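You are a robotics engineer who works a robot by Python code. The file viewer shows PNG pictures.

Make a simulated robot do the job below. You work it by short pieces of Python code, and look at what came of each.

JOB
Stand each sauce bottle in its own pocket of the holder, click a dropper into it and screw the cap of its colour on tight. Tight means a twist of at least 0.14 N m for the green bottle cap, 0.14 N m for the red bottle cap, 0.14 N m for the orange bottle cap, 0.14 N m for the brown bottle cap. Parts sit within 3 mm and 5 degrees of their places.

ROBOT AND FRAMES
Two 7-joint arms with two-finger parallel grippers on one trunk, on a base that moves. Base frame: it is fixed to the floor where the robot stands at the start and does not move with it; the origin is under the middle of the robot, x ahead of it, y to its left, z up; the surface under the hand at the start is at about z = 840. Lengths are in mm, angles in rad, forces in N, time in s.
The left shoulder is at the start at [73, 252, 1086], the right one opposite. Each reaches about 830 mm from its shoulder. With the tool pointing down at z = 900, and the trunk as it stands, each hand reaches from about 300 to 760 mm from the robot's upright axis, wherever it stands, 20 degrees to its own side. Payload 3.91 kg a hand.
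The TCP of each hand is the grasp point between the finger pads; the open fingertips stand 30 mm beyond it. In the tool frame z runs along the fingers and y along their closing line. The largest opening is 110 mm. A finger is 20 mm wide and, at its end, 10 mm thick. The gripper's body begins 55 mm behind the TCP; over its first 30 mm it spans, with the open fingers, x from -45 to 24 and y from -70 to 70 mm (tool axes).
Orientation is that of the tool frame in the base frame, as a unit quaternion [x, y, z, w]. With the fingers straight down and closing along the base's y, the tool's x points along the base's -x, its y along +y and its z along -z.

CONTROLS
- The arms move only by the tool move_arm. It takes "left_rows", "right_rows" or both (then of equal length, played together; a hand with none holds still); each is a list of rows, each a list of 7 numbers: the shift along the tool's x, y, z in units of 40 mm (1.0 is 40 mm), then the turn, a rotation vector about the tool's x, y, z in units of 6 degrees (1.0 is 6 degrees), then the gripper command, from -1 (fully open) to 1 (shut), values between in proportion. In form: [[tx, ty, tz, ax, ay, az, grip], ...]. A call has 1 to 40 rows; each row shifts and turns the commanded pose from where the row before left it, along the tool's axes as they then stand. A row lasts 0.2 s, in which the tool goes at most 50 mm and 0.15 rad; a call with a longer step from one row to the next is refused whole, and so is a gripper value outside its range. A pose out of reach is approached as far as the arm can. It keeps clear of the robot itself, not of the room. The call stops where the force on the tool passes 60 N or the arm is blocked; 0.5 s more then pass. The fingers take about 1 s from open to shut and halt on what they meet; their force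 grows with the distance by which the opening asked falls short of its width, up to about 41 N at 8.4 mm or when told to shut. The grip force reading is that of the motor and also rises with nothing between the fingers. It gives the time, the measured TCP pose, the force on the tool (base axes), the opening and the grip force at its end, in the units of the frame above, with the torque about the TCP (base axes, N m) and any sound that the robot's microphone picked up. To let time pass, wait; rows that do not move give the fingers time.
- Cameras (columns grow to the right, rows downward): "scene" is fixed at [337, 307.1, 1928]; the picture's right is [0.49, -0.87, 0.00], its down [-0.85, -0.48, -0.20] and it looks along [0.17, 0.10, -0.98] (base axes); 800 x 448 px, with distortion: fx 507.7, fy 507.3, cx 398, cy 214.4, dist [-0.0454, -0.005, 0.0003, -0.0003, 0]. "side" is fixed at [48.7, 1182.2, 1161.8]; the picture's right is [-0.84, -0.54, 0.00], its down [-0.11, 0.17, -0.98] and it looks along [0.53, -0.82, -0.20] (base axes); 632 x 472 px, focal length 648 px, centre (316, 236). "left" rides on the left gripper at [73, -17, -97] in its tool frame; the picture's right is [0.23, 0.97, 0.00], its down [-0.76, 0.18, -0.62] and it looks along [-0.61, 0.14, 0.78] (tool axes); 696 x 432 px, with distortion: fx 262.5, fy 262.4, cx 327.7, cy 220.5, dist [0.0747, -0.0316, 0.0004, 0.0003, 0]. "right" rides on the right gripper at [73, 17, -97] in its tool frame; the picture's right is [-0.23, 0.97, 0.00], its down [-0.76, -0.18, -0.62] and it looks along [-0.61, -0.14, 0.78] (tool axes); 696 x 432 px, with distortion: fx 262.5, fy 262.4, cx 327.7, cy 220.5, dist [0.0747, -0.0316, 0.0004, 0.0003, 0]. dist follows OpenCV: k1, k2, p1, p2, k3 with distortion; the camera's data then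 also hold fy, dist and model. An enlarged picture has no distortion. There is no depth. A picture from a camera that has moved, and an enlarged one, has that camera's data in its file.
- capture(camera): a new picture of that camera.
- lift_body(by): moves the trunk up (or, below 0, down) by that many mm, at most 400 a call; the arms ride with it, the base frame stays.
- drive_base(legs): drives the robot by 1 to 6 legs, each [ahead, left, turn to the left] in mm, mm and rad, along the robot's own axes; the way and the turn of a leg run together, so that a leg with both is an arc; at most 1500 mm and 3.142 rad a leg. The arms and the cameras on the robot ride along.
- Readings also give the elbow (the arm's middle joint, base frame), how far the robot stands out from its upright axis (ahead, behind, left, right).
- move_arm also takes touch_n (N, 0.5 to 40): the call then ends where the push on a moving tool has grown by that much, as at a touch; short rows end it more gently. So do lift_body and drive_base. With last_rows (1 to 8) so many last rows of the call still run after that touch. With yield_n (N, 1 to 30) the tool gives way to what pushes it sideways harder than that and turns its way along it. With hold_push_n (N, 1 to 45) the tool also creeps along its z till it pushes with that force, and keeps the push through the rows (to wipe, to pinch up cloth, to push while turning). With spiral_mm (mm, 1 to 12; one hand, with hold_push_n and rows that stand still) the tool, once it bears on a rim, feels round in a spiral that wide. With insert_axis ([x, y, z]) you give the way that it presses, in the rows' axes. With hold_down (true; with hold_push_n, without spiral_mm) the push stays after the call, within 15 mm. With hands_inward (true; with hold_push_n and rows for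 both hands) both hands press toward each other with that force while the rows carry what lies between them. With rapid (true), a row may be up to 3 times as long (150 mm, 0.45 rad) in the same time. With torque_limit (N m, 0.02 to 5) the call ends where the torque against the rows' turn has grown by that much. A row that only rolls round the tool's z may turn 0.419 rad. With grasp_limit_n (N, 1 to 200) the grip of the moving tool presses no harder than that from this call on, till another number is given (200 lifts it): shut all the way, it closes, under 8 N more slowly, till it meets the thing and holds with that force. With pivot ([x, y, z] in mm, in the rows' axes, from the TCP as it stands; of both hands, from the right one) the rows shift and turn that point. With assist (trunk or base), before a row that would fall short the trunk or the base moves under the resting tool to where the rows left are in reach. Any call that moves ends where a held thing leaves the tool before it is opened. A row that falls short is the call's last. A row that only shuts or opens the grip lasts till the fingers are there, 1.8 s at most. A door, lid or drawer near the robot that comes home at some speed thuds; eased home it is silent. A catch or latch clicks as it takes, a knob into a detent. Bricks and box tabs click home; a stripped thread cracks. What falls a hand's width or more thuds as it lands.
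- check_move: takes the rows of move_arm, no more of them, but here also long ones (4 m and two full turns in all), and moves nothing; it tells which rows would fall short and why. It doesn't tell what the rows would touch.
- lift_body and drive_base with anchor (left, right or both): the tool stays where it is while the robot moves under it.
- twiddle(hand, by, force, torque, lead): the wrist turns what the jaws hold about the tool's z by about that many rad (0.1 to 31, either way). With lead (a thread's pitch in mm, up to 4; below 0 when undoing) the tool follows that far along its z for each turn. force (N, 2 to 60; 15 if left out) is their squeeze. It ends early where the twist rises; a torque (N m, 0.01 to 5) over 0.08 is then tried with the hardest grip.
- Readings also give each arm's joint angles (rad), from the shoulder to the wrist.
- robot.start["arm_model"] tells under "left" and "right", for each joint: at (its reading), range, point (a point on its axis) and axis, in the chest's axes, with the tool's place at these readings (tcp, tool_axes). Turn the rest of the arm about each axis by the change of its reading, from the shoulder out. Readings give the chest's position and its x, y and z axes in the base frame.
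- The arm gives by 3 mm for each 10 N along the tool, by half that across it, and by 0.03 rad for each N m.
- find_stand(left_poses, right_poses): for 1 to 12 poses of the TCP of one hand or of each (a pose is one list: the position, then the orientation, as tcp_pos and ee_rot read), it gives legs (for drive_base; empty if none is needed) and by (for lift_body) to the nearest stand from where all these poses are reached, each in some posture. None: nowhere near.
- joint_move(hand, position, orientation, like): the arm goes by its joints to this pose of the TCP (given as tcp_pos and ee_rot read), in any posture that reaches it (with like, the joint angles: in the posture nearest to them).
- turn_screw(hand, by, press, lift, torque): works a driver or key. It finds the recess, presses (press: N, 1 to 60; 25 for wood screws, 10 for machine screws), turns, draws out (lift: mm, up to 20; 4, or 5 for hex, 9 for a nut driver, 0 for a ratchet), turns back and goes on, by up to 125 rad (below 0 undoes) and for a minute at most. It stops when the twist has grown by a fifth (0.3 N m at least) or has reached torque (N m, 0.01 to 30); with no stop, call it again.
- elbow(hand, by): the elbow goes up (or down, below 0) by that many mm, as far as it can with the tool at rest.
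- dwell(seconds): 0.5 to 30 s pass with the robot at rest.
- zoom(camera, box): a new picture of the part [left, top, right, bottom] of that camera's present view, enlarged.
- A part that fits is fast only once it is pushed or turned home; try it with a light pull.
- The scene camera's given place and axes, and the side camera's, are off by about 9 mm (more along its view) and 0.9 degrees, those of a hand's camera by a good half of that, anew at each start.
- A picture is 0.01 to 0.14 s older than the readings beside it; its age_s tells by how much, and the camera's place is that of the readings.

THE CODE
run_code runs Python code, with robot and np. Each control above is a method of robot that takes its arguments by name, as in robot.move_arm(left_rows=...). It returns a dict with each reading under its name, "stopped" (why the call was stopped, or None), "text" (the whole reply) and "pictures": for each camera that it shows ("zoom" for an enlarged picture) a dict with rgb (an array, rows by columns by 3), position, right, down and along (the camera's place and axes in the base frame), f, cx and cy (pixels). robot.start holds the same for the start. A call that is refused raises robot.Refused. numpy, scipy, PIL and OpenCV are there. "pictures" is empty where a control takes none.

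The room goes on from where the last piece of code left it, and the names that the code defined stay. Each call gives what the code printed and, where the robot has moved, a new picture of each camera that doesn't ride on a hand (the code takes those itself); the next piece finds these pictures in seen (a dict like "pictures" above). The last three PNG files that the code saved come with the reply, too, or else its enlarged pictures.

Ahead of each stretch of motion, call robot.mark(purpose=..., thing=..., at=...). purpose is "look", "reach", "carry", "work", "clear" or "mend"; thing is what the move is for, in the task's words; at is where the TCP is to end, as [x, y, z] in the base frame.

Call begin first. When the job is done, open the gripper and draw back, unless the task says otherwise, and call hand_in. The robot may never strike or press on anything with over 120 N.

Request:
begin()

```text
The code runs in /workdir/runs/start0.
time_s: 0.0
left_tcp_pos: [401.7, 459.9, 1184.1]
left_ee_rot: [-0.001, 1.0, 0.0, -0.001]
left_contact_force: [-0.3, 0.3, -0.1]
left_torque: [-0.02, -0.05, 0.01]
left_opening: 110.1
left_finger_force: 0.0
left_joint angles: [0.4, 2.094, 0.565, 1.627, 2.142, -1.892, 0.34]
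left_elbow: [123.0, 532.6, 1261.2]
right_tcp_pos: [428.3, 58.5, 1132.5]
right_ee_rot: [0.001, 1.0, 0.0, 0.0]
right_contact_force: [-0.4, -0.1, -0.3]
right_torque: [0.0, 0.02, -0.02]
right_opening: 109.9
right_finger_force: 0.1
right_joint angles: [2.377, -0.026, -1.152, 1.403, 1.792, -2.011, 1.539]
right_elbow: [389.7, -215.5, 1188.8]
trunk travel left (down, up): [-350.0, 164.0]
robot x, y, heading: [1.9, 1.6, 0.001]
stands out: [481.0, 306.0, 607.0, 315.0]
chest position: [56.5, -0.5, 1096.0]
chest axes: [[0.8595, 0.0, -0.5112], [0.0, 1.0, 0.0], [0.5112, 0.0, 0.8595]]
at 0 s; pictures: scene, side
```

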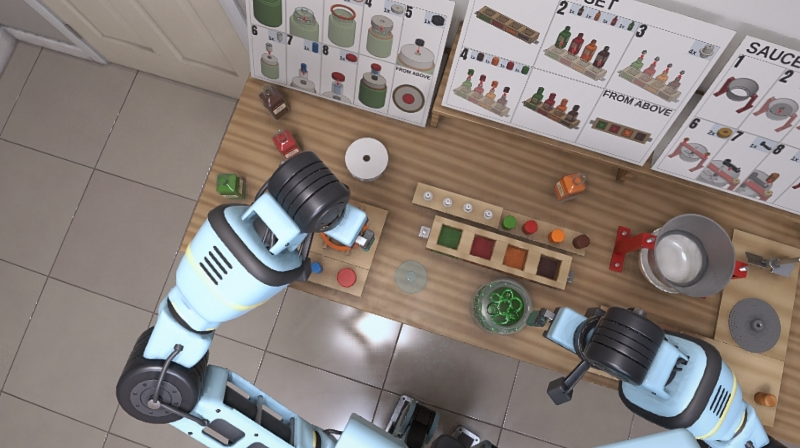

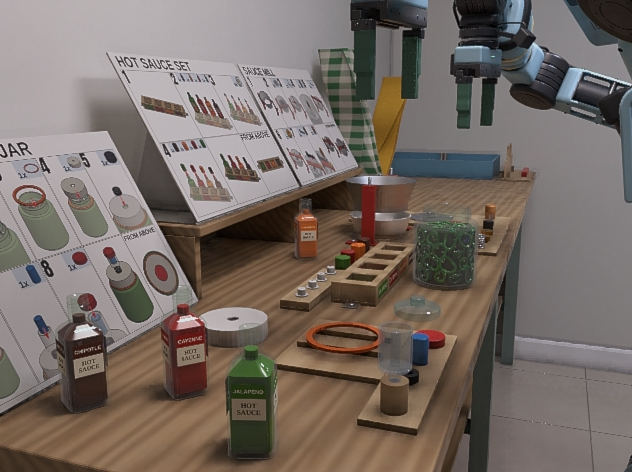

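```python
from PIL import Image
import cv2
print(robot.start.keys())
print({k:v for k,v in robot.start.items() if k not in('pictures','text')})
def save(p,name):
    Image.fromarray(np.asarray(p['rgb']).astype(np.uint8)).save(name)
z=robot.zoom(camera='scene',box=[400,160,610,300]); Zh=z['pictures']['zoom']; print({k:v for k,v in Zh.items() if k!='rgb'}, Zh['rgb'].shape)
save(Zh,'a.png')
z=robot.zoom(camera='scene',box=[430,0,740,170]); save(z['pictures']['zoom'],'b.png')
z=robot.zoom(camera='side',box=[260,180,480,330]); Zs=z['pictures']['zoom']; save(Zs,'c.png')
```

```text
dict_keys(['stopped', 'text', 'time_s', 'left_tcp_pos', 'left_ee_rot', 'left_contact_force', 'left_torque', 'left_opening', 'left_finger_force', 'left_joint angles', 'left_elbow', 'right_tcp_pos', 'right_ee_rot', 'right_contact_force', 'right_torque', 'right_opening', 'right_finger_force', 'right_joint angles', 'right_elbow', 'trunk travel left (down, up)', 'robot x, y, heading', 'stands out', 'chest position', 'chest axes', 'pictures', 'arm_model'])
{'stopped': None, 'time_s': 0.0, 'left_tcp_pos': [401.7, 459.9, 1184.1], 'left_ee_rot': [-0.001, 1.0, 0.0, -0.001], 'left_contact_force': [-0.3, 0.3, -0.1], 'left_torque': [-0.02, -0.05, 0.01], 'left_opening': 110.1, 'left_finger_force': 0.0, 'left_joint angles': [0.4, 2.094, 0.565, 1.627, 2.142, -1.892, 0.34], 'left_elbow': [123.0, 532.6, 1261.2], 'right_tcp_pos': [428.3, 58.5, 1132.5], 'right_ee_rot': [0.001, 1.0, 0.0, 0.0], 'right_contact_force': [-0.4, -0.1, -0.3], 'right_torque': [0.0, 0.02, -0.02], 'right_opening': 109.9, 'right_finger_force': 0.1, 'right_joint angles': [2.377, -0.026, -1.152, 1.403, 1.792, -2.011, 1.539], 'right_elbow': [389.7, -215.5, 1188.8], 'trunk travel left (down, up)': [-350.0, 164.0], 'robot x, y, heading': [1.9, 1.6, 0.001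], 'stands out': [481.0, 306.0, 607.0, 315.0], 'chest position': [56.5, -0.5, 1096.0], 'chest axes': [[0.8595, 0.0, -0.5112], [0.0, 1.0, 0.0], [0.5112, 0.0, 0.8595]], 'arm_model': {'left': {'at': [0.39881, 2.09405, 0.56601, 1.62682, 2.14222, -1.89211, 0.34034], 'range': [[-1.15192, 2.96706], [-0.40143, 2.56563], [-2.56563, 2.56563], [0.03491, 2.51327], [-2.86234, 2.86234], [-2.00713, 2.00713], [-3.00197, 3.00197]], 'point': [[20.0, 182.0, 0.0], [20.0, 252.0, 0.0], [0.6, 338.5, 46.0], [-26.7, 532.2, 175.9], [28.2, 526.7, 262.6], [155.1, 460.7, 414.9], [183.2, 460.7, 367.6]], 'axis': [[0.0, -1.0, 0.0], [0.9215, 0.0, 0.3884], [0.194, -0.8662, -0.4604], [0.7781, 0.4217, -0.4655], [-0.6073, 0.316, -0.729], [-0.286, -0.9429, -0.1705], [-0.5115, -0.0002, 0.8593]], 'slides': [False, False, False, False, False, False, False], 'tcp': [252.3, 460.7, 251.6], 'tool_axes': [[-0.8593, -0.0009, -0.5115], [-0.0009, 1.0, -0.0003], [0.5115, 0.0002, -0.8593]]}, 'right': {'at': [2.37784, -0.02688, -1.15174, 1.40342, 1.79333, -2.0101, 1.53903], 'range': [[-1.15192, 2.96706], [-0.40143, 2.56563], [-2.56563, 2.56563], [0.03491, 2.51327], [-2.86234, 2.86234], [-2.00713, 2.00713], [-3.00197, 3.00197]], 'point': [[20.0, -182.0, 0.0], [20.0, -252.0, 0.0], [89.0, -249.3, 72.1], [240.8, -215.7, 248.2], [244.0, -130.5, 305.6], [204.0, 58.5, 385.1], [232.1, 58.5, 337.8]], 'axis': [[0.0, -1.0, 0.0], [0.7222, 0.0, -0.6917], [0.6914, 0.0269, 0.722], [-0.6521, -0.4068, 0.6397], [-0.1914, 0.9048, 0.3803], [0.8594, -0.0327, 0.5103], [0.5106, -0.0006, -0.8598]], 'slides': [False, False, False, False, False, False, False], 'tcp': [301.0, 58.4, 221.7], 'tool_axes': [[-0.8598, 0.0011, -0.5106], [0.0012, 1.0, 0.0], [0.5106, -0.0006, -0.8598]]}}}
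{'position': array([ 337. ,  307.1, 1928. ]), 'right': array([ 0.4902, -0.8716,  0.    ]), 'down': array([-0.8547, -0.4807, -0.1961]), 'along': array([ 0.1709,  0.0961, -0.9806]), 'f': 1608.2, 'cx': 57.6, 'cy': 174.0, 'age_s': 0.134} (448, 800, 3)
at 0 s; pictures: a.png, b.png, c.png
```

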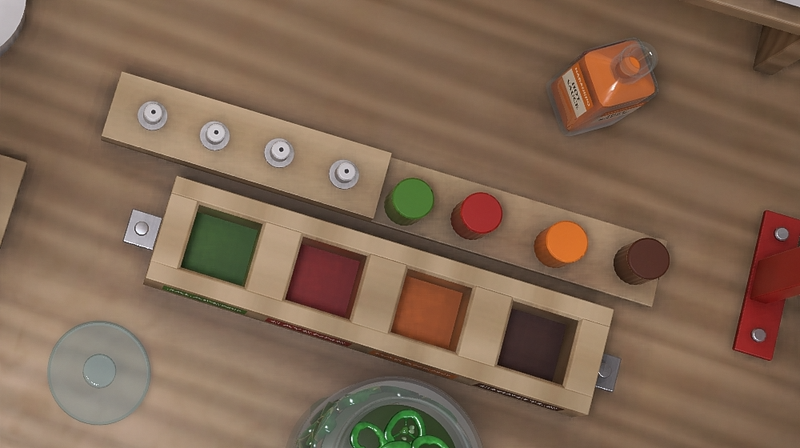

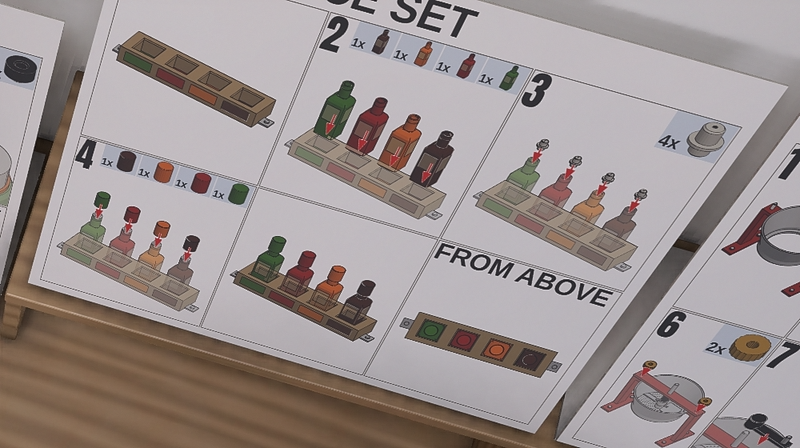

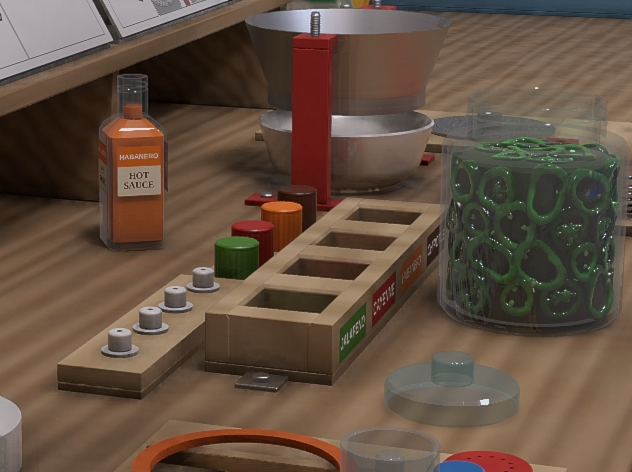

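```python
z=robot.zoom(camera='scene',box=[190,70,400,210]); Zb=z['pictures']['zoom']; save(Zb,'a.png')
z=robot.zoom(camera='side',box=[30,270,300,472]); Zsb=z['pictures']['zoom']; save(Zsb,'b.png')
z=robot.zoom(camera='side',box=[105,45,305,215]); save(z['pictures']['zoom'],'c.png')
for k,p in robot.start['pictures'].items(): print(k,{a:b for a,b in p.items() if a!='rgb'})
```

```text
scene {'position': array([ 337. ,  307.1, 1928. ]), 'right': array([ 0.4902, -0.8716,  0.    ]), 'down': array([-0.8547, -0.4807, -0.1961]), 'along': array([ 0.1709,  0.0961, -0.9806]), 'f': 507.7, 'cx': 398.0, 'cy': 214.4, 'fy': 507.3, 'dist': array([-0.0454, -0.005 ,  0.0003, -0.0003,  0.    ]), 'model': 'radial', 'age_s': 0.134}
right {'position': array([ 356.4,   76.2, 1228.9]), 'right': array([ 2.276e-01,  9.737e-01, -8.000e-04]), 'down': array([ 0.762 , -0.1776,  0.6227]), 'along': array([ 0.6062, -0.1424, -0.7825]), 'f': 262.5, 'cx': 327.7, 'cy': 220.5, 'fy': 262.4, 'dist': array([ 0.0747, -0.0316,  0.0004,  0.0003,  0.    ]), 'model': 'radial', 'age_s': 0.125}
left {'position': array([ 327.5,  443.3, 1279.6]), 'right': array([-2.284e-01,  9.735e-01, -6.000e-04]), 'down': array([0.7606, 0.1788, 0.624 ]), 'along': array([ 0.6077,  0.1421, -0.7814]), 'f': 262.5, 'cx': 327.7, 'cy': 220.5, 'fy': 262.4, 'dist': array([ 0.0747, -0.0316,  0.0004,  0.0003,  0.    ]), 'model': 'radial', 'age_s': 0.12}
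side {'position': array([  48.7, 1182.2, 1161.8]), 'right': array([-0.8414, -0.5405,  0.    ]), 'down': array([-0.11  ,  0.1712, -0.9791]), 'along': array([ 0.5292, -0.8238, -0.2035]), 'f': 648.4, 'cx': 316.0, 'cy': 236.0, 'age_s': 0.126}
at 0 s; pictures: a.png, b.png, c.png
```

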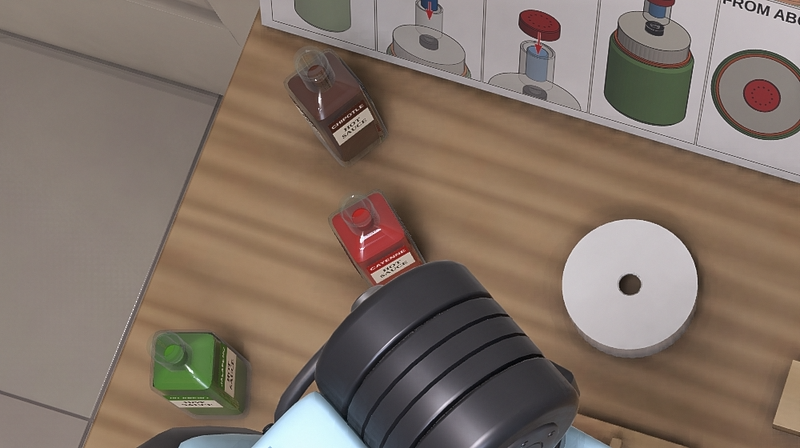

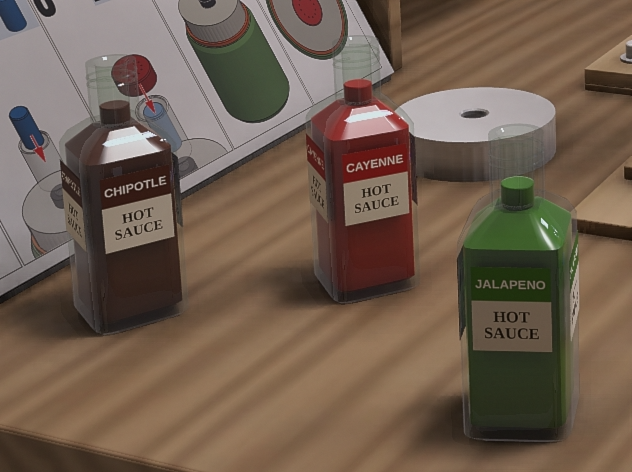

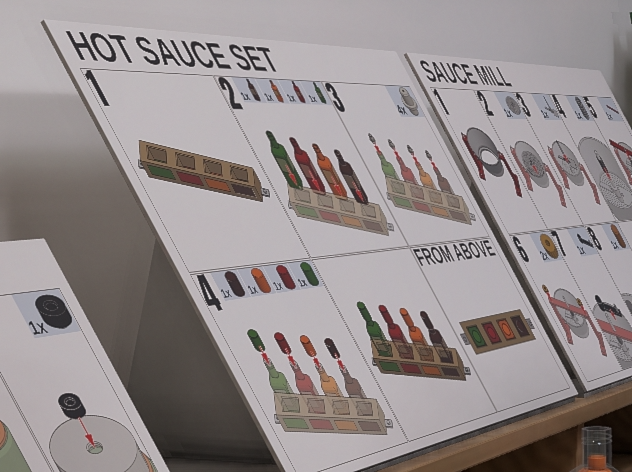

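```python
L0=robot.capture(camera='left')['pictures']['left']; save(L0,'a.png')
R0=robot.capture(camera='right')['pictures']['right']; save(R0,'b.png')
for p in (L0,R0): print({a:b for a,b in p.items() if a!='rgb'})
```

```text
{'position': array([ 327.5,  443.3, 1279.6]), 'right': array([-2.284e-01,  9.735e-01, -6.000e-04]), 'down': array([0.7606, 0.1788, 0.624 ]), 'along': array([ 0.6077,  0.1421, -0.7814]), 'f': 262.5, 'cx': 327.7, 'cy': 220.5, 'fy': 262.4, 'dist': array([ 0.0747, -0.0316,  0.0004,  0.0003,  0.    ]), 'model': 'radial', 'age_s': 0.12}
{'position': array([ 356.4,   76.2, 1228.9]), 'right': array([ 2.276e-01,  9.737e-01, -8.000e-04]), 'down': array([ 0.762 , -0.1776,  0.6227]), 'along': array([ 0.6062, -0.1424, -0.7825]), 'f': 262.5, 'cx': 327.7, 'cy': 220.5, 'fy': 262.4, 'dist': array([ 0.0747, -0.0316,  0.0004,  0.0003,  0.    ]), 'model': 'radial', 'age_s': 0.125}
at 0 s; pictures: a.png, b.png
```

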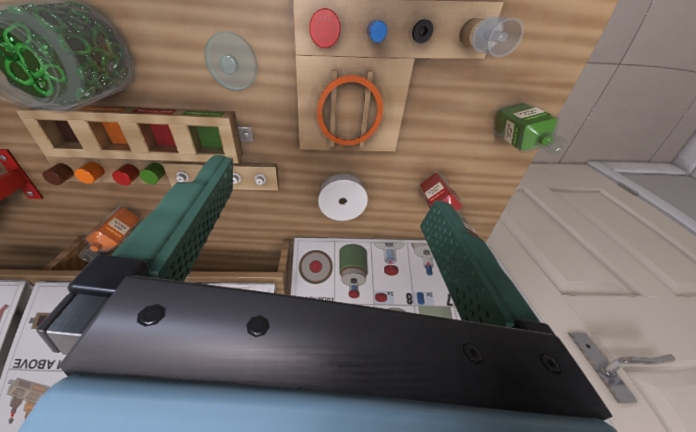

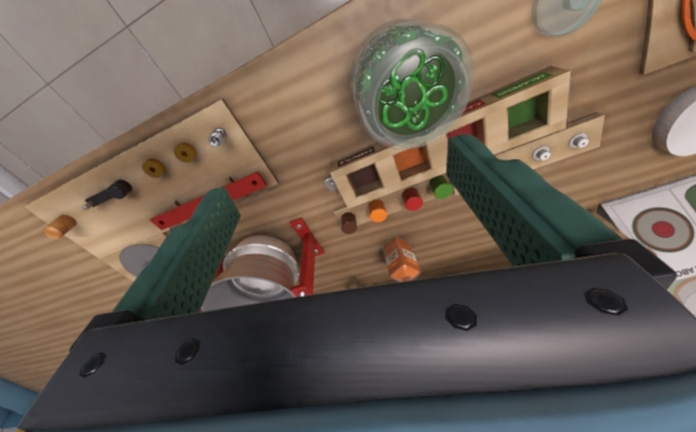

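```python
def zoom(cam,box,name=None):
    p=robot.zoom(camera=cam,box=box)['pictures']['zoom']
    if name: save(p,name)
    return p
ZL1=zoom('left',[10,90,290,210],'a.png')
ZR1=zoom('right',[320,55,620,240],'b.png')
ZL2=zoom('left',[400,80,600,220],'c.png')
for p in (ZL1,ZR1,ZL2): print({a:b for a,b in p.items() if a!='rgb'},p['rgb'].shape)
```

```text
{'position': array([ 327.5,  443.3, 1279.6]), 'right': array([-2.284e-01,  9.735e-01, -6.000e-04]), 'down': array([0.7606, 0.1788, 0.624 ]), 'along': array([ 0.6077,  0.1421, -0.7814]), 'f': 678.8, 'cx': 791.9, 'cy': 396.3, 'age_s': 0.12} (434, 696, 3)
{'position': array([ 356.4,   76.2, 1228.9]), 'right': array([ 2.276e-01,  9.737e-01, -8.000e-04]), 'down': array([ 0.762 , -0.1776,  0.6227]), 'along': array([ 0.6062, -0.1424, -0.7825]), 'f': 628.7, 'cx': 21.0, 'cy': 387.4, 'age_s': 0.125} (434, 696, 3)
{'position': array([ 327.5,  443.3, 1279.6]), 'right': array([-2.284e-01,  9.735e-01, -6.000e-04]), 'down': array([0.7606, 0.1788, 0.624 ]), 'along': array([ 0.6077,  0.1421, -0.7814]), 'f': 831.4, 'cx': -177.2, 'cy': 435.5, 'age_s': 0.12} (434, 696, 3)
at 0 s; pictures: a.png, b.png, c.png
```

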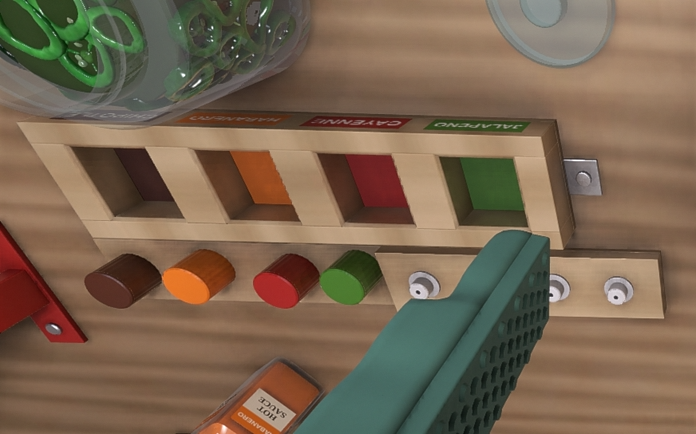

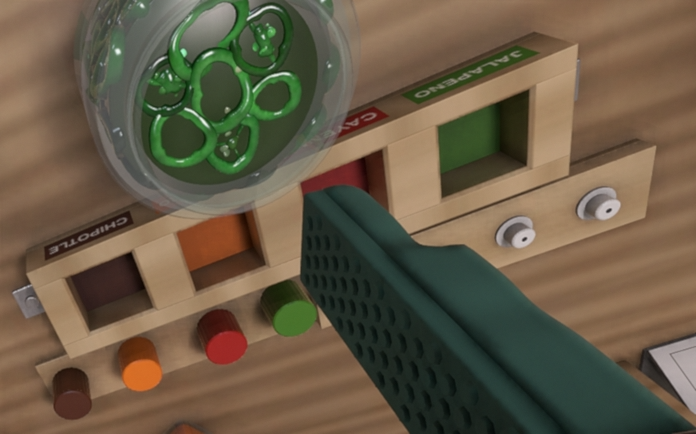

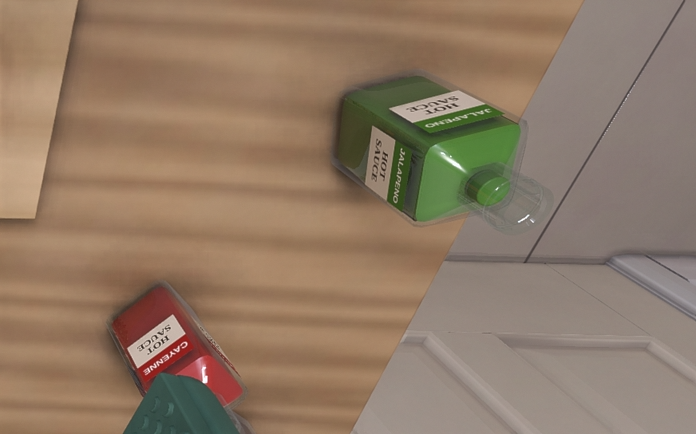

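```python
from scipy.spatial.transform import Rotation as Rot
from scipy.optimize import least_squares
np.set_printoptions(precision=2,suppress=True,linewidth=160)
def camR(p):
    M=np.array([p['right'],p['down'],p['along']],float).T
    u,s,vt=np.linalg.svd(M); return u@vt
def norm_xy(p,uv):
    uv=np.asarray(uv,float)
    if 'dist' in p:
        K=np.array([[p['f'],0,p['cx']],[0,p.get('fy',p['f']),p['cy']],[0,0,1]])
        return cv2.undistortPointsIter(uv.reshape(1,1,2),K,np.array(p['dist'],float),None,None,(3,100,1e-10)).ravel()
    return np.array([(uv[0]-p['cx'])/p['f'],(uv[1]-p['cy'])/p['f']])
def pose(p,c=None):
    R=camR(p); t=np.array(p['position'],float)
    if c is not None:
        t=t+R@c[:3]; R=R@Rot.from_rotvec(c[3:]).as_matrix()
    return R,t
def ray(p,uv,c=None):
    R,t=pose(p,c); d=R@np.append(norm_xy(p,uv),1); return t,d/np.linalg.norm(d)
def onz(p,uv,z,c=None):
    t,d=ray(p,uv,c); return t+d*(z-t[2])/d[2]
def proj(p,X,c=None):
    R,t=pose(p,c); Y=(np.atleast_2d(X)-t)@R; x=Y[:,0]/Y[:,2]; y=Y[:,1]/Y[:,2]
    if 'dist' in p:
        k1,k2,p1,p2,k3=p['dist']; r2=x*x+y*y; g=1+k1*r2+k2*r2**2+k3*r2**3
        x,y=x*g+2*p1*x*y+p2*(r2+2*x*x), y*g+p1*(r2+2*y*y)+2*p2*x*y
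    return np.stack([p['f']*x+p['cx'],p.get('fy',p['f'])*y+p['cy']],1).squeeze()
def tri(rs):
    A=np.zeros((3,3));b=np.zeros(3)
    for t,d in rs:
        M=np.eye(3)-np.outer(d,d);A+=M;b+=M@t
    return np.linalg.solve(A,b)
obs=[]
def add(cam,p,d):
    for k,uv in d.items(): obs.append((cam,p,k,np.array(uv,float)))
add('scene',Zh,dict(d1=(153,112),d2=(216,132),d3=(281,149),d4=(346,171),cg=(411,200),cr=(481,213),co=(565,242),cb=(648,258),hFL=(176,177),hFR=(613,309),tab=(141,229),
   gFL=(197,205),gFR=(264,224),gNR=(244,288),gNL=(180,268),bFL=(514,301),bFR=(579,321),bNR=(562,385),bNL=(497,365)))
add('left',ZL1,dict(d1=(619,296),d4=(419,292),cg=(342,285),cr=(274,289),co=(184,285),cb=(108,288),hNL=(542,138),hFL=(563,249),hNR=(18,122),hFR=(93,238),tab=(584,178),
   gNL=(513,157),gFL=(528,226),gFR=(459,224),gNR=(439,155),bNR=(71,146),bFR=(114,216),bFL=(185,218),bNL=(145,148)))
add('right',ZR1,dict(d1=(605,210),d2=(521,238),cg=(294,317),cr=(227,344),co=(142,374),cb=(71,403),hNL=(576,71),hFL=(569,176),hNR=(26,273),hFR=(70,358),
   gNL=(530,89),gFL=(527,166),gFR=(443,198),gNR=(439,124),bNR=(66,277),bFR=(90,332),bFL=(153,308),bNL=(133,251)))
add('side',Zs,dict(d1=(119,330),d2=(150,309),d3=(175,289),d4=(202,269),cg=(236,243),cr=(252,226),co=(281,207),cb=(297,190),hFL=(204,312),hNL=(332,324),hFR=(349,197),tab=(261,376)))
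# bottles: top of the sauce column
add('scene',Zb,dict(sg=(174,353),sr=(361,214),sb=(316,73),lid=(630,284)))
add('side',Zsb,dict(sg=(517,182),sr=(358,84),sb=(114,105),lid=(474,113)))
add('left',ZL2,dict(sg=(494,190)))
add('left',L0,dict(lid=(343,201)))
add('scene',Zh,dict(so=(630,66))); add('side',Zs,dict(so=(133,106)))
cams=['scene','side','left','right']
def bundle(obs,extra=None,verbose=True):
    names=sorted({o[2] for o in obs}); names=[n for n in names if sum(o[2]==n for o in obs)>1]
    ob=[o for o in obs if o[2] in names]
    X0=np.array([tri([ray(o[1],o[3]) for o in ob if o[2]==n]) for n in names])
    sig={'scene':(6,0.01),'side':(6,0.01),'left':(3,0.006),'right':(3,0.006)}
    def f(v):
        C={c:v[6*i:6*i+6] for i,c in enumerate(cams)}; X=dict(zip(names,v[24:].reshape(-1,3)))
        r=[(proj(o[1],X[o[2]],C[o[0]])-o[3])/1.2 for o in ob]
        for c in cams: r+= [C[c][:3]/sig[c][0],C[c][3:]/sig[c][1]]
        if extra: r.append(np.array(extra(X,C)))
        return np.concatenate(r)
    s=least_squares(f,np.concatenate([np.zeros(24),X0.ravel()]),loss='soft_l1',x_scale='jac')
    v=s.x;C={c:v[6*i:6*i+6] for i,c in enumerate(cams)}; X=dict(zip(names,v[24:].reshape(-1,3)))
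    if verbose:
        for c in cams: print(c,C[c][:3],np.degrees(C[c][3:]))
        for n in names: print(n,X[n],[ (o[0],round(float(np.linalg.norm(proj(o[1],X[n],C[o[0]])-o[3])),1)) for o in ob if o[2]==n])
    return X,C
X,C=bundle(obs)
```

```text
scene [-6.47  1.39 -0.25] [-0.12  0.01  0.23]
side [-5.06  0.2   1.72] [-0.38  0.67 -0.16]
left [-0.3  -0.43 -3.86] [ 0.26  0.06 -0.14]
right [0.07 0.3  2.9 ] [-0.22  0.22 -0.06]
bFL [585.27 111.37 878.75] [('scene', 0.5), ('left', 0.3), ('right', 0.7)]
bFR [593.93  68.81 879.29] [('scene', 0.5), ('left', 0.5), ('right', 0.9)]
bNL [541.9  103.18 880.17] [('scene', 0.5), ('left', 0.2), ('right', 0.3)]
bNR [550.96  60.57 879.2 ] [('scene', 0.5), ('left', 0.4), ('right', 0.3)]
cb [652.09  46.4  880.  ] [('scene', 1.8), ('left', 1.2), ('right', 0.9), ('side', 0.8)]
cg [612.68 200.17 879.44] [('scene', 1.1), ('left', 0.4), ('right', 0.5), ('side', 1.2)]
co [636.17  98.66 880.6 ] [('scene', 1.3), ('left', 1.5), ('right', 0.4), ('side', 0.8)]
cr [626.02 156.3  880.03] [('scene', 0.8), ('left', 1.7), ('right', 2.2), ('side', 1.0)]
d1 [583.09 379.08 872.14] [('scene', 0.4), ('left', 1.9), ('right', 0.8), ('side', 1.1)]
d2 [591.35 335.07 872.33] [('scene', 0.4), ('right', 0.9), ('side', 0.4)]
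d3 [602.21 291.44 872.5 ] [('scene', 0.5), ('side', 0.4)]
d4 [610.26 246.8  873.43] [('scene', 0.3), ('left', 0.2), ('side', 0.1)]
gFL [540.33 321.89 879.22] [('scene', 1.3), ('left', 0.6), ('right', 0.3)]
gFR [549.21 279.24 879.87] [('scene', 2.4), ('left', 0.6), ('right', 0.6)]
gNL [497.75 312.86 879.  ] [('scene', 0.4), ('left', 0.3), ('right', 0.1)]
gNR [506.17 270.34 879.13] [('scene', 1.0), ('left', 1.0), ('right', 1.1)]
hFL [550.54 344.46 880.36] [('scene', 1.5), ('left', 1.2), ('right', 1.4), ('side', 1.5)]
hFR [610.84  52.86 881.75] [('scene', 0.6), ('left', 1.1), ('right', 0.8), ('side', 3.2)]
hNL [482.51 329.33 880.06] [('left', 1.1), ('right', 21.8), ('side', 3.0)]
hNR [542.4   37.18 879.82] [('left', 0.3), ('right', 0.3)]
lid [591.7  535.32 867.37] [('scene', 0.3), ('side', 0.3), ('left', 0.1)]
sb [598.99 773.33 939.87] [('scene', 0.2), ('side', 0.1)]
sg [392.73 750.5  941.  ] [('scene', 0.2), ('side', 0.2), ('left', 0.2)]
so [739.22 125.01 943.44] [('scene', 0.2), ('side', 0.2)]
sr [528.58 694.66 940.62] [('scene', 2.2), ('side', 0.9)]
tab [512.8  348.4  851.03] [('scene', 0.2), ('left', 0.6), ('side', 0.3)]
at 0 s; pictures: none, as the robot has not moved
```

```python
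def grid(p,name,pts=None,scale=1,segs=None):
    im=np.ascontiguousarray(np.asarray(p['rgb']).astype(np.uint8)).copy()
    if scale!=1: im=cv2.resize(im,None,fx=scale,fy=scale,interpolation=cv2.INTER_CUBIC)
    if pts is not None:
        for q in np.atleast_2d(pts): cv2.circle(im,(int(round(((q[0]+.5)*scale-.5)*16)),int(round(((q[1]+.5)*scale-.5)*16))),24,(0,255,255),-1,cv2.LINE_AA,4)
    if segs is not None:
        for s in segs:
            s=((np.array(s)+.5)*scale-.5)*16
            cv2.polylines(im,[np.round(s).astype(np.int32)],False,(0,255,255),1,cv2.LINE_AA,4)
    Image.fromarray(im).save(name)
SG=zoom('side',[175,315,335,470],'a.png')
SB=zoom('side',[40,285,220,420],'b.png')
SO=zoom('side',[255,190,360,270],'c.png')
for p in (SG,SB,SO): print({a:b for a,b in p.items() if a in('f','cx','cy')},p['rgb'].shape)
```

```text
{'f': 1974.5, 'cx': 501.8, 'cy': -240.6} (472, 632, 3)
{'f': 2267.0, 'cx': 966.3, 'cy': -171.3} (472, 632, 3)
{'f': 3825.6, 'cx': 366.1, 'cy': 271.4} (472, 632, 3)
at 0 s; pictures: a.png, b.png, c.png
```

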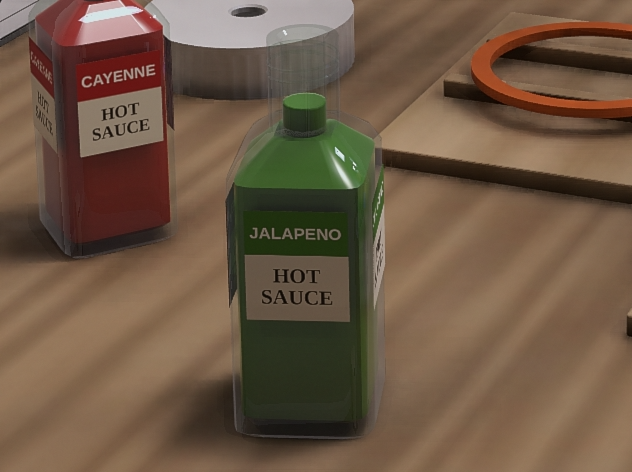

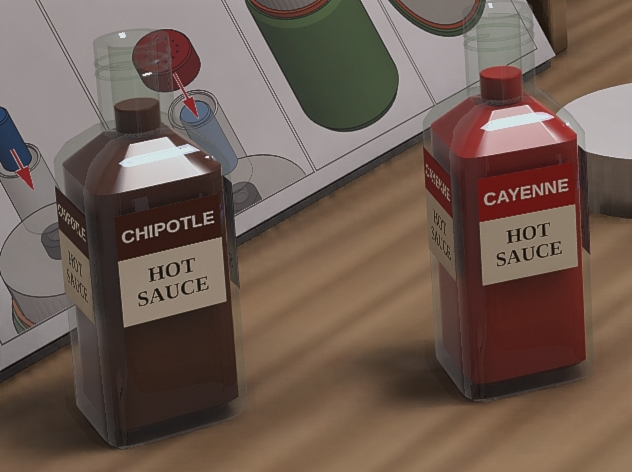

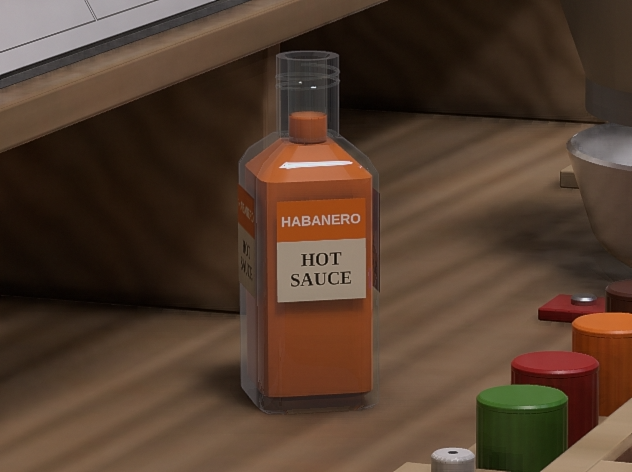

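```python
HS=zoom('side',[330,0,560,150],'a.png')
HT=zoom('scene',[500,280,700,420],'b.png')
OT=zoom('scene',[505,148,638,223],'c.png')
```

```text
at 0 s; pictures: a.png, b.png, c.png
```

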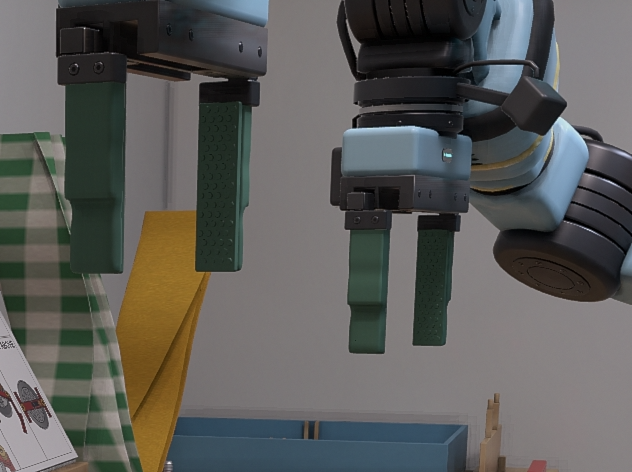

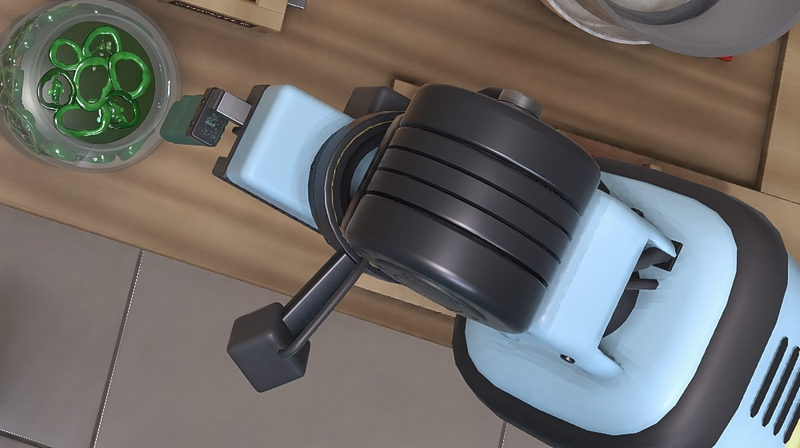

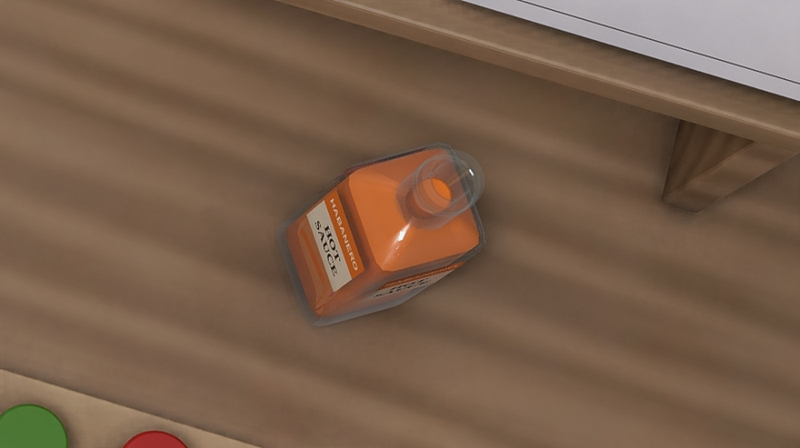

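```python
lab={'g':(SG,[(245,255),(349,256),(350,321),(247,319)]),'b':(SB,[(118,262),(222,237),(227,301),(123,327)]),'r':(SB,[(480,222),(576,204),(577,267),(482,286)]),'o':(SO,[(277,242),(365,238),(366,298),(277,302)])}
B={}
for k,(p,q) in lab.items():
    c=X['s'+k]
    def f(v):
        yaw,w,a,z1,z0=v
        n=np.array([np.cos(yaw),np.sin(yaw)]); r=np.array([-n[1],n[0]])
        P=np.array([[*(c[:2]+w*n+s*a*r),z] for s,z in((-1,z1),(1,z1),(1,z0),(-1,z0))])
        return np.append((proj(p,P,C['side'])-np.array(q)).ravel(),(w-20.5)*0.5)
    s=least_squares(f,[2.0,20,15,905,885]); print(k,c,np.degrees(s.x[0]),s.x[1:],np.abs(s.fun).max())
def atxy(p,uv,xy,c=None):
    t,d=ray(p,uv,c); s=((np.array(xy)-t[:2])@d[:2])/(d[:2]@d[:2]); return t+s*d
print('neck tops',atxy(SG,(302,36),X['sg'][:2],C['side']),atxy(SB,(130,40),X['sb'][:2],C['side']),atxy(SO,(308,57),X['so'][:2],C['side']))
print('neck w',np.linalg.norm(atxy(SO,(277,65),X['so'][:2],C['side'])-atxy(SO,(339,65),X['so'][:2],C['side'])),'shoulder',atxy(SO,(308,135),X['so'][:2],C['side']),atxy(SO,(378,172),X['so'][:2],C['side']))
print('cap w',np.linalg.norm(atxy(SO,(477,400),X['cg'][:2],C['side'])-atxy(SO,(568,400),X['cg'][:2],C['side'])))
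for uv in[(349,178),(384,271),(479,244)]: print('o sh',onz(OT,uv,924,C['scene']))
for uv in[(235,434),(362,437)]: print('g base',onz(SG,uv,840,C['side']))
for uv in[(263,414),(374,408)]: print('o base',onz(SO,uv,840,C['side']))
S0=robot.start['pictures']['scene']; D0=robot.start['pictures']['side']
for uv in[(290,287),(450,339),(610,388),(249,78),(185,235)]: print('table edge',onz(S0,uv,840,C['scene']))
for uv in[(250,78),(426,127)]: print('poster bottom',onz(S0,uv,840,C['scene']))
a=tri([ray(S0,(436,111),C['scene']),ray(D0,(199,230),C['side'])]);print('shelf corner',a)
for uv in[(262,0),(800,148)]: print('shelf edge',onz(OT,uv,a[2],C['scene']))
print('poster top', tri([ray(S0,(456,0),C['scene']),ray(D0,(107,131),C['side'])]))
print('jar',tri([ray(HT,(97,85),C['scene']),ray(Zs,(537,97),C['side'])]))
print('mill bolt',tri([ray(S0,(650,240),C['scene']),ray(Zs,(315,14),C['side'])]))
print('airlock',tri([ray(L0,(501,37),C['left']),ray(D0,(396,328),C['side'])]))
```

```text
g [392.73 750.5  941.  ] 120.46859626279029 [ 20.99  15.   901.93 881.7 ] 0.42951717670703715
b [598.99 773.33 939.87] 160.48662422848562 [ 21.42  15.24 901.46 881.31] 0.4586869858121858
r [528.58 694.66 940.62] 152.13094451444266 [ 21.62  15.11 902.36 881.81] 0.6429133520875894
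o [739.22 125.01 943.44] 135.38107402508982 [ 20.43  15.04 905.41 885.05] 0.6647735532272918
neck tops [393.   750.71 960.93] [599.24 773.65 959.85] [739.37 125.11 963.52]
neck w 20.657634067573905 shoulder [739.32 125.08 937.15] [719.37 112.68 924.7 ]
cap w 27.6648817224177
o sh [738.92 149.46 924.  ]
o sh [714.81 124.63 924.  ]
o sh [739.44 100.09 924.  ]
g base [403.93 772.28 840.  ]
g base [371.01 753.19 840.  ]
o base [753.93 130.37 840.  ]
o base [726.73 102.53 840.  ]
table edge [270.43 541.54 840.  ]
table edge [341.12 193.15 840.  ]
table edge [ 413.54 -145.28  840.  ]
table edge [634.33 877.62 840.  ]
table edge [253.66 801.58 840.  ]
poster bottom [635.46 875.56 840.  ]
poster bottom [727.53 460.28 840.  ]
shelf corner [727.3  444.48 957.7 ]
shelf edge [767.41 207.63 957.7 ]
shelf edge [808.4   27.13 957.7 ]
poster top [ 871.52  492.21 1107.91]
jar [440.61 145.82 980.41]
mill bolt [681.99 -34.56 994.47]
airlock [309.13 625.02 937.75]
at 0 s; pictures: none, as the robot has not moved
```

```python
obs=[o for o in obs if not(o[0]=='right' and o[2]=='hNL')]
def extra(X,C):
    r=[]
    for g in (['sg','sr','sb','so'],['d1','d2','d3','d4'],['cg','cr','co','cb'],['gFL','gFR','gNL','gNR','bFL','bFR','bNL','bNR','hFL','hNL','hFR','hNR']):
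        z=np.array([X[k][2] for k in g]); r+=list((z-z.mean())/0.3)
    return r
X,C=bundle(obs,extra)
for uv in[(235,434),(362,437)]: print('g base',onz(SG,uv,840,C['side']))
def planeline(p1,a,b,c1,p2,c,d,c2):
    t1,u=ray(p1,a,c1);_,v=ray(p1,b,c1); t2,w=ray(p2,c,c2);_,x=ray(p2,d,c2)
    n2=np.cross(w,x)
    return [t1+e*((t2-t1)@n2)/(e@n2) for e in(u,v)]
YAW=np.radians(11.9); nn=np.array([np.cos(YAW),np.sin(YAW),0]); tt=np.array([np.sin(YAW),-np.cos(YAW),0])
for nm,a,b,c,d in[('shelf bottom',(262,0),(800,150),(0,150),(385,0)),('poster bottom',(455,0),(800,100),(0,88),(212,0))]:
    for P in planeline(OT,a,b,C['scene'],SO,c,d,C['side']): print(nm,P,P@nn)
for uv in[(480,420),(510,320)]:
    t,d=ray(D0,uv,C['side']); P=t+d*(410-t@nn)/(d@nn); print('leg',P,P@tt)
def Rdown(yaw): return Rot.from_euler('z',yaw)*Rot.from_quat([0,1,0,0])
def P7(p,yawdeg): return list(map(float,p))+list(map(float,Rdown(np.radians(yawdeg)).as_quat()))
pg=np.mean([X['g'+k] for k in('FL','FR','NL','NR')],0); pb=np.mean([X['b'+k] for k in('FL','FR','NL','NR')],0)
PK={k:pg+(pb-pg)*i/3 for i,k in enumerate('grob')}; print(PK, np.degrees(np.arctan2((pb-pg)[0],-(pb-pg)[1])))
Lp=[P7([*X['sg'][:2],928],30.5),P7([*X['sr'][:2],928],-28),P7([*X['sb'][:2],928],-19.5),P7([*X['sb'][:2],1050],-19.5)]+[P7([*PK[k][:2],z],11.9) for k in'grb' for z in(934,1060)]
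Rp=[P7([*X['so'][:2],928],45.4),P7([*X['so'][:2],1000],45.4),P7([*PK['o'][:2],934],11.9)]
r=robot.find_stand(left_poses=Lp,right_poses=Rp); print(r['text'])
r=robot.find_stand(left_poses=Lp); print(r['text'])
```

```text
scene [-5.76  3.25 -0.77] [-0.01 -0.05  0.22]
side [-3.5  -0.49  1.1 ] [-0.52  0.56  0.18]
left [-0.38 -0.33 -3.22] [ 0.35  0.16 -0.11]
right [0.45 0.4  3.96] [-0.06  0.15  0.01]
bFL [585.37 111.62 877.58] [('scene', 0.3), ('left', 1.3), ('right', 0.8)]
bFR [594.24  68.9  877.6 ] [('scene', 0.5), ('left', 1.1), ('right', 0.6)]
bNL [542.4  103.06 877.67] [('scene', 0.5), ('left', 0.1), ('right', 0.6)]
bNR [551.17  60.74 877.59] [('scene', 0.7), ('left', 0.7), ('right', 0.5)]
cb [653.07  45.98 876.95] [('scene', 1.8), ('left', 1.1), ('right', 0.8), ('side', 0.3)]
cg [613.39 200.33 876.96] [('scene', 1.1), ('left', 0.6), ('right', 0.5), ('side', 1.3)]
co [637.39  98.36 877.04] [('scene', 1.3), ('left', 2.4), ('right', 0.7), ('side', 0.5)]
cr [626.97 156.28 877.  ] [('scene', 0.8), ('left', 2.2), ('right', 2.2), ('side', 0.9)]
d1 [583.67 379.51 870.3 ] [('scene', 0.3), ('left', 2.3), ('right', 0.8), ('side', 1.0)]
d2 [592.   335.5  870.31] [('scene', 0.4), ('right', 0.8), ('side', 0.3)]
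d3 [602.86 291.84 870.3 ] [('scene', 0.4), ('side', 0.5)]
d4 [611.21 246.81 870.39] [('scene', 0.4), ('left', 0.3), ('side', 0.6)]
gFL [540.71 322.23 877.62] [('scene', 1.4), ('left', 0.4), ('right', 0.5)]
gFR [549.76 279.58 877.67] [('scene', 2.4), ('left', 0.7), ('right', 0.7)]
gNL [498.01 313.19 877.62] [('scene', 0.4), ('left', 0.6), ('right', 0.3)]
gNR [506.43 270.67 877.63] [('scene', 1.0), ('left', 0.8), ('right', 0.9)]
hFL [551.23 344.88 877.71] [('scene', 1.6), ('left', 1.3), ('right', 2.6), ('side', 0.7)]
hFR [612.09  51.96 877.76] [('scene', 1.0), ('left', 1.6), ('right', 0.4), ('side', 3.2)]
hNL [481.83 330.01 877.68] [('left', 1.3), ('side', 1.3)]
hNR [542.74  37.12 877.64] [('left', 0.4), ('right', 0.5)]
lid [592.06 536.16 866.39] [('scene', 0.4), ('side', 0.4), ('left', 0.3)]
sb [598.92 774.04 940.49] [('scene', 0.3), ('side', 0.3)]
sg [392.44 751.28 940.57] [('scene', 0.1), ('side', 0.3), ('left', 0.2)]
so [740.31 124.6  940.56] [('scene', 0.5), ('side', 0.5)]
sr [528.46 695.35 940.51] [('scene', 2.4), ('side', 1.0)]
tab [513.3  348.89 848.63] [('scene', 0.3), ('left', 0.4), ('side', 0.1)]
g base [403.73 773.92 840.  ]
g base [370.6  755.13 840.  ]
shelf bottom [770.78 207.09 950.42] 796.9231479504367
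shelf bottom [812.1   24.52 948.93] 799.7041369663766
poster bottom [794.77 152.24 967.23] 809.0796760150395
poster bottom [817.22  37.88 970.76] 807.4688414573396
leg [ 444.71 -121.99  459.86] 211.06986568905523
leg [  656.2  -1125.55   348.65] 1236.675460736092
{'g': array([523.73, 296.42, 877.63]), 'r': array([538.58, 226.3 , 877.63]), 'o': array([553.44, 156.19, 877.62]), 'b': array([568.3 ,  86.08, 877.61])} 11.964236715708887
legs: [[225.0, 225.0, 0.0]]
by: 100.0
legs: [[225.0, 150.0, 0.0]]
by: 100.0
at 0 s; pictures: scene, side
```

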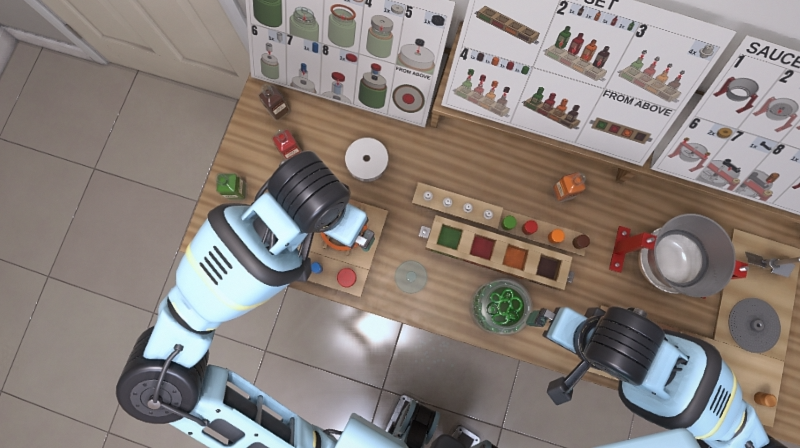

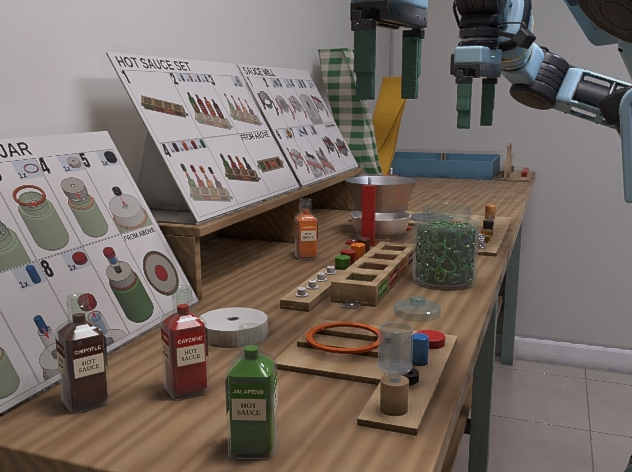

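```python
AM=robot.start['arm_model']
def fk(hand,q,full=False):
    m=AM[hand]; R=np.eye(3); t=np.zeros(3); pts=[]; axs=[]
    for i in range(7):
        p=R@np.array(m['point'][i])+t; a=R@np.array(m['axis'][i]); a/=np.linalg.norm(a)
        pts.append(p); axs.append(a)
        Ri=Rot.from_rotvec(a*(q[i]-m['at'][i])).as_matrix()
        R=Ri@R; t=Ri@(t-p)+p
    P=R@np.array(m['tcp'])+t; T=R@np.array(m['tool_axes']).T
    return (P,T,np.array(pts),np.array(axs)) if full else (P,T)
CH0=(np.array(robot.start['chest position']),np.array(robot.start['chest axes']).T)
for h in('left','right'):
    P,T=fk(h,robot.start[h+'_joint angles']); print(CH0[0]+CH0[1]@P,CH0[1]@T)
def chest(bx,by,th,dz=0):
    Rz=Rot.from_euler('z',th).as_matrix(); return (np.array([bx,by,dz])+Rz@(CH0[0]-[1.9,1.6,0]),Rz@CH0[1])
def ik(hand,ch,p,R,q0,iters=80):
    rg=np.array(AM[hand]['range']); mid=rg.mean(1); hw=(rg[:,1]-rg[:,0])/2
    pc=ch[1].T@(np.array(p)-ch[0]); Rc=ch[1].T@R; q=np.array(q0,float)
    for it in range(iters):
        P,T,pts,axs=fk(hand,q,True)
        e=np.concatenate([(pc-P)/300,Rot.from_matrix(Rc@T.T).as_rotvec()])
        J=np.vstack([np.cross(axs,P-pts).T/300,axs.T])
        Jp=J.T@np.linalg.inv(J@J.T+1e-4*np.eye(6))
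        u=(q-mid)/hw; g=-0.3*u**5*(it<iters-10)
        dq=Jp@e+(np.eye(7)-Jp@J)@g
        dq*=min(1,0.3/np.abs(dq).max()); q=np.clip(q+dq,rg[:,0],rg[:,1])
    P,T=fk(hand,q); err=np.linalg.norm(pc-P)+300*Rot.from_matrix(Rc@T.T).magnitude()
    return q,err,np.minimum(q-rg[:,0],rg[:,1]-q).min()
TL={'g':([*X['sg'][:2],928],30.5),'r':([*X['sr'][:2],928],-28),'b':([*X['sb'][:2],928],-19.5),'b+':([*X['sb'][:2],1030],-19.5),'pg':([*PK['g'][:2],934],12),'pb':([*PK['b'][:2],934],12),'pb+':([*PK['b'][:2],1070],12),'d1':([*X['d1'][:2],892],12)}
TR={'o':([*X['so'][:2],928],45),'o+':([*X['so'][:2],1000],45),'po':([*PK['o'][:2],934],12),'pg':([*PK['g'][:2],1000],12),'cg':([*X['cg'][:2],890],12)}
for (n_,t_,th) in[(100,-230,12),(140,-230,12),(140,-280,12),(180,-260,12),(180,-300,12)]:
    b=n_*nn+t_*tt; ch=chest(b[0],b[1],np.radians(th)); print('stand',n_,t_,b)
    for h,T in(('left',TL),('right',TR)):
        print(' ',h,[(k,round(e,0),round(m,2)) for k,(p,y) in T.items() for q,e,m in [ik(h,ch,p,Rdown(np.radians(y)).as_matrix(),robot.start[h+'_joint angles'])]])
```

```text
[ 401.85  460.36 1183.36] [[-1. -0.  0.]
 [-0.  1.  0.]
 [-0.  0. -1.]]
[ 429.18   57.39 1132.4 ] [[-1.  0. -0.]
 [ 0.  1. -0.]
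 [ 0. -0. -1.]]
stand 100 -230 [ 50.42 245.68   0.  ]
  left [('g', np.float64(0.0), np.float64(0.56)), ('r', np.float64(0.0), np.float64(0.26)), ('b', np.float64(0.0), np.float64(0.1)), ('b+', np.float64(0.0), np.float64(0.05)), ('pg', np.float64(309.0), np.float64(0.0)), ('pb', np.float64(674.0), np.float64(0.0)), ('pb+', np.float64(659.0), np.float64(0.0)), ('d1', np.float64(249.0), np.float64(0.0))]
  right [('o', np.float64(0.0), np.float64(0.38)), ('o+', np.float64(0.0), np.float64(0.29)), ('po', np.float64(0.0), np.float64(0.41)), ('pg', np.float64(0.0), np.float64(0.38)), ('cg', np.float64(0.0), np.float64(0.46))]
stand 140 -230 [ 89.56 253.93   0.  ]
  left [('g', np.float64(0.0), np.float64(0.42)), ('r', np.float64(0.0), np.float64(0.34)), ('b', np.float64(0.0), np.float64(0.22)), ('b+', np.float64(0.0), np.float64(0.18)), ('pg', np.float64(291.0), np.float64(0.0)), ('pb', np.float64(662.0), np.float64(0.0)), ('pb+', np.float64(641.0), np.float64(0.0)), ('d1', np.float64(214.0), np.float64(0.0))]
  right [('o', np.float64(0.0), np.float64(0.39)), ('o+', np.float64(0.0), np.float64(0.3)), ('po', np.float64(0.0), np.float64(0.4)), ('pg', np.float64(0.0), np.float64(0.39)), ('cg', np.float64(0.0), np.float64(0.47))]
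stand 140 -280 [ 79.25 302.85   0.  ]
  left [('g', np.float64(0.0), np.float64(0.34)), ('r', np.float64(0.0), np.float64(0.26)), ('b', np.float64(0.0), np.float64(0.17)), ('b+', np.float64(0.0), np.float64(0.14)), ('pg', np.float64(380.0), np.float64(0.0)), ('pb', np.float64(744.0), np.float64(0.0)), ('pb+', np.float64(720.0), np.float64(0.0)), ('d1', np.float64(302.0), np.float64(0.0))]
  right [('o', np.float64(0.0), np.float64(0.38)), ('o+', np.float64(0.0), np.float64(0.28)), ('po', np.float64(0.0), np.float64(0.38)), ('pg', np.float64(0.0), np.float64(0.37)), ('cg', np.float64(0.0), np.float64(0.45))]
stand 180 -260 [122.52 291.53   0.  ]
  left [('g', np.float64(0.0), np.float64(0.24)), ('r', np.float64(0.0), np.float64(0.37)), ('b', np.float64(0.0), np.float64(0.29)), ('b+', np.float64(0.0), np.float64(0.26)), ('pg', np.float64(336.0), np.float64(0.0)), ('pb', np.float64(704.0), np.float64(0.0)), ('pb+', np.float64(675.0), np.float64(0.0)), ('d1', np.float64(241.0), np.float64(0.0))]
  right [('o', np.float64(0.0), np.float64(0.39)), ('o+', np.float64(0.0), np.float64(0.29)), ('po', np.float64(0.0), np.float64(0.24)), ('pg', np.float64(0.0), np.float64(0.39)), ('cg', np.float64(0.0), np.float64(0.46))]
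stand 180 -300 [114.27 330.67   0.  ]
  left [('g', np.float64(0.0), np.float64(0.18)), ('r', np.float64(0.0), np.float64(0.29)), ('b', np.float64(0.0), np.float64(0.24)), ('b+', np.float64(0.0), np.float64(0.21)), ('pg', np.float64(406.0), np.float64(0.0)), ('pb', np.float64(770.0), np.float64(0.0)), ('pb+', np.float64(738.0), np.float64(0.0)), ('d1', np.float64(314.0), np.float64(0.0))]
  right [('o', np.float64(0.0), np.float64(0.38)), ('o+', np.float64(0.0), np.float64(0.27)), ('po', np.float64(0.0), np.float64(0.24)), ('pg', np.float64(0.0), np.float64(0.37)), ('cg', np.float64(0.0), np.float64(0.45))]
at 0 s; pictures: none, as the robot has not moved
```

```python
seedL=[1.6,0.8,0.9,1.4,-1.0,-1.5,0]
rng=np.random.default_rng(0)
b=140*nn-230*tt; ch=chest(b[0],b[1],np.radians(12))
rgL=np.array(AM['left']['range'])
for k in('g','b','pb'):
    p,y=TL[k]; sols=[]
    for i in range(14):
        q,e,m=ik('left',ch,p,Rdown(np.radians(y)).as_matrix(),rng.uniform(rgL[:,0],rgL[:,1]),150)
        if e<1 and not any(np.abs(q-s).max()<0.3 for s in sols):
            sols.append(q); el=fk('left',q,True)[2][3]; print(k,q,round(m,2),ch[0]+ch[1]@el)
for k in('o','pg'):
    p,y=TR[k]; sols=[]
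    for i in range(14):
        q,e,m=ik('right',ch,p,Rdown(np.radians(y)).as_matrix(),rng.uniform(rgL[:,0],rgL[:,1]),150)
        if e<1 and not any(np.abs(q-s).max()<0.3 for s in sols):
            sols.append(q); el=fk('right',q,True)[2][3]; print('R',k,q,round(m,2),ch[0]+ch[1]@el)
```

```text
g [ 0.26  1.94  0.16  2.1  -1.32  1.29 -2.25] 0.42 [ 104.    828.46 1196.62]
g [ 1.88  1.47 -1.22  2.1  -1.53  1.69 -2.19] 0.32 [ 101.27  847.31 1081.56]
g [ 0.26  1.93  0.17  2.1   1.81 -1.3   0.89] 0.42 [ 103.55  829.53 1193.52]
b [ 2.15  0.87 -1.53  1.23  1.57 -1.64 -0.18] 0.36 [ 291.59  792.15 1095.98]
b [ 2.22  0.87 -1.66  1.23 -1.5   1.59  2.96] 0.05 [ 290.81  791.83 1109.67]
b [ 2.27 -0.3   1.75  1.23  1.38  1.5   1.68] 0.1 [ 438.42  510.86 1134.19]
b [-0.64  2.34  0.97  1.23  1.93 -1.38 -0.23] 0.22 [ 293.99  779.03 1165.55]
b [-0.45  2.49  0.54  1.23 -0.88  1.19  2.79] 0.07 [ 306.79  748.77 1214.64]
R o [ 2.17  0.66 -1.57  1.34  1.61 -1.62  0.11] 0.39 [ 525.31  -96.33 1103.06]
R o [-0.72  2.53  1.14  1.34  1.88 -1.39  0.07] 0.03 [ 519.71  -86.52 1162.99]
R pg [ 2.36  0.39 -1.54  1.87  1.83 -1.62  1.49] 0.39 [ 535.11  -11.24 1167.52]
at 0 s; pictures: none, as the robot has not moved
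```

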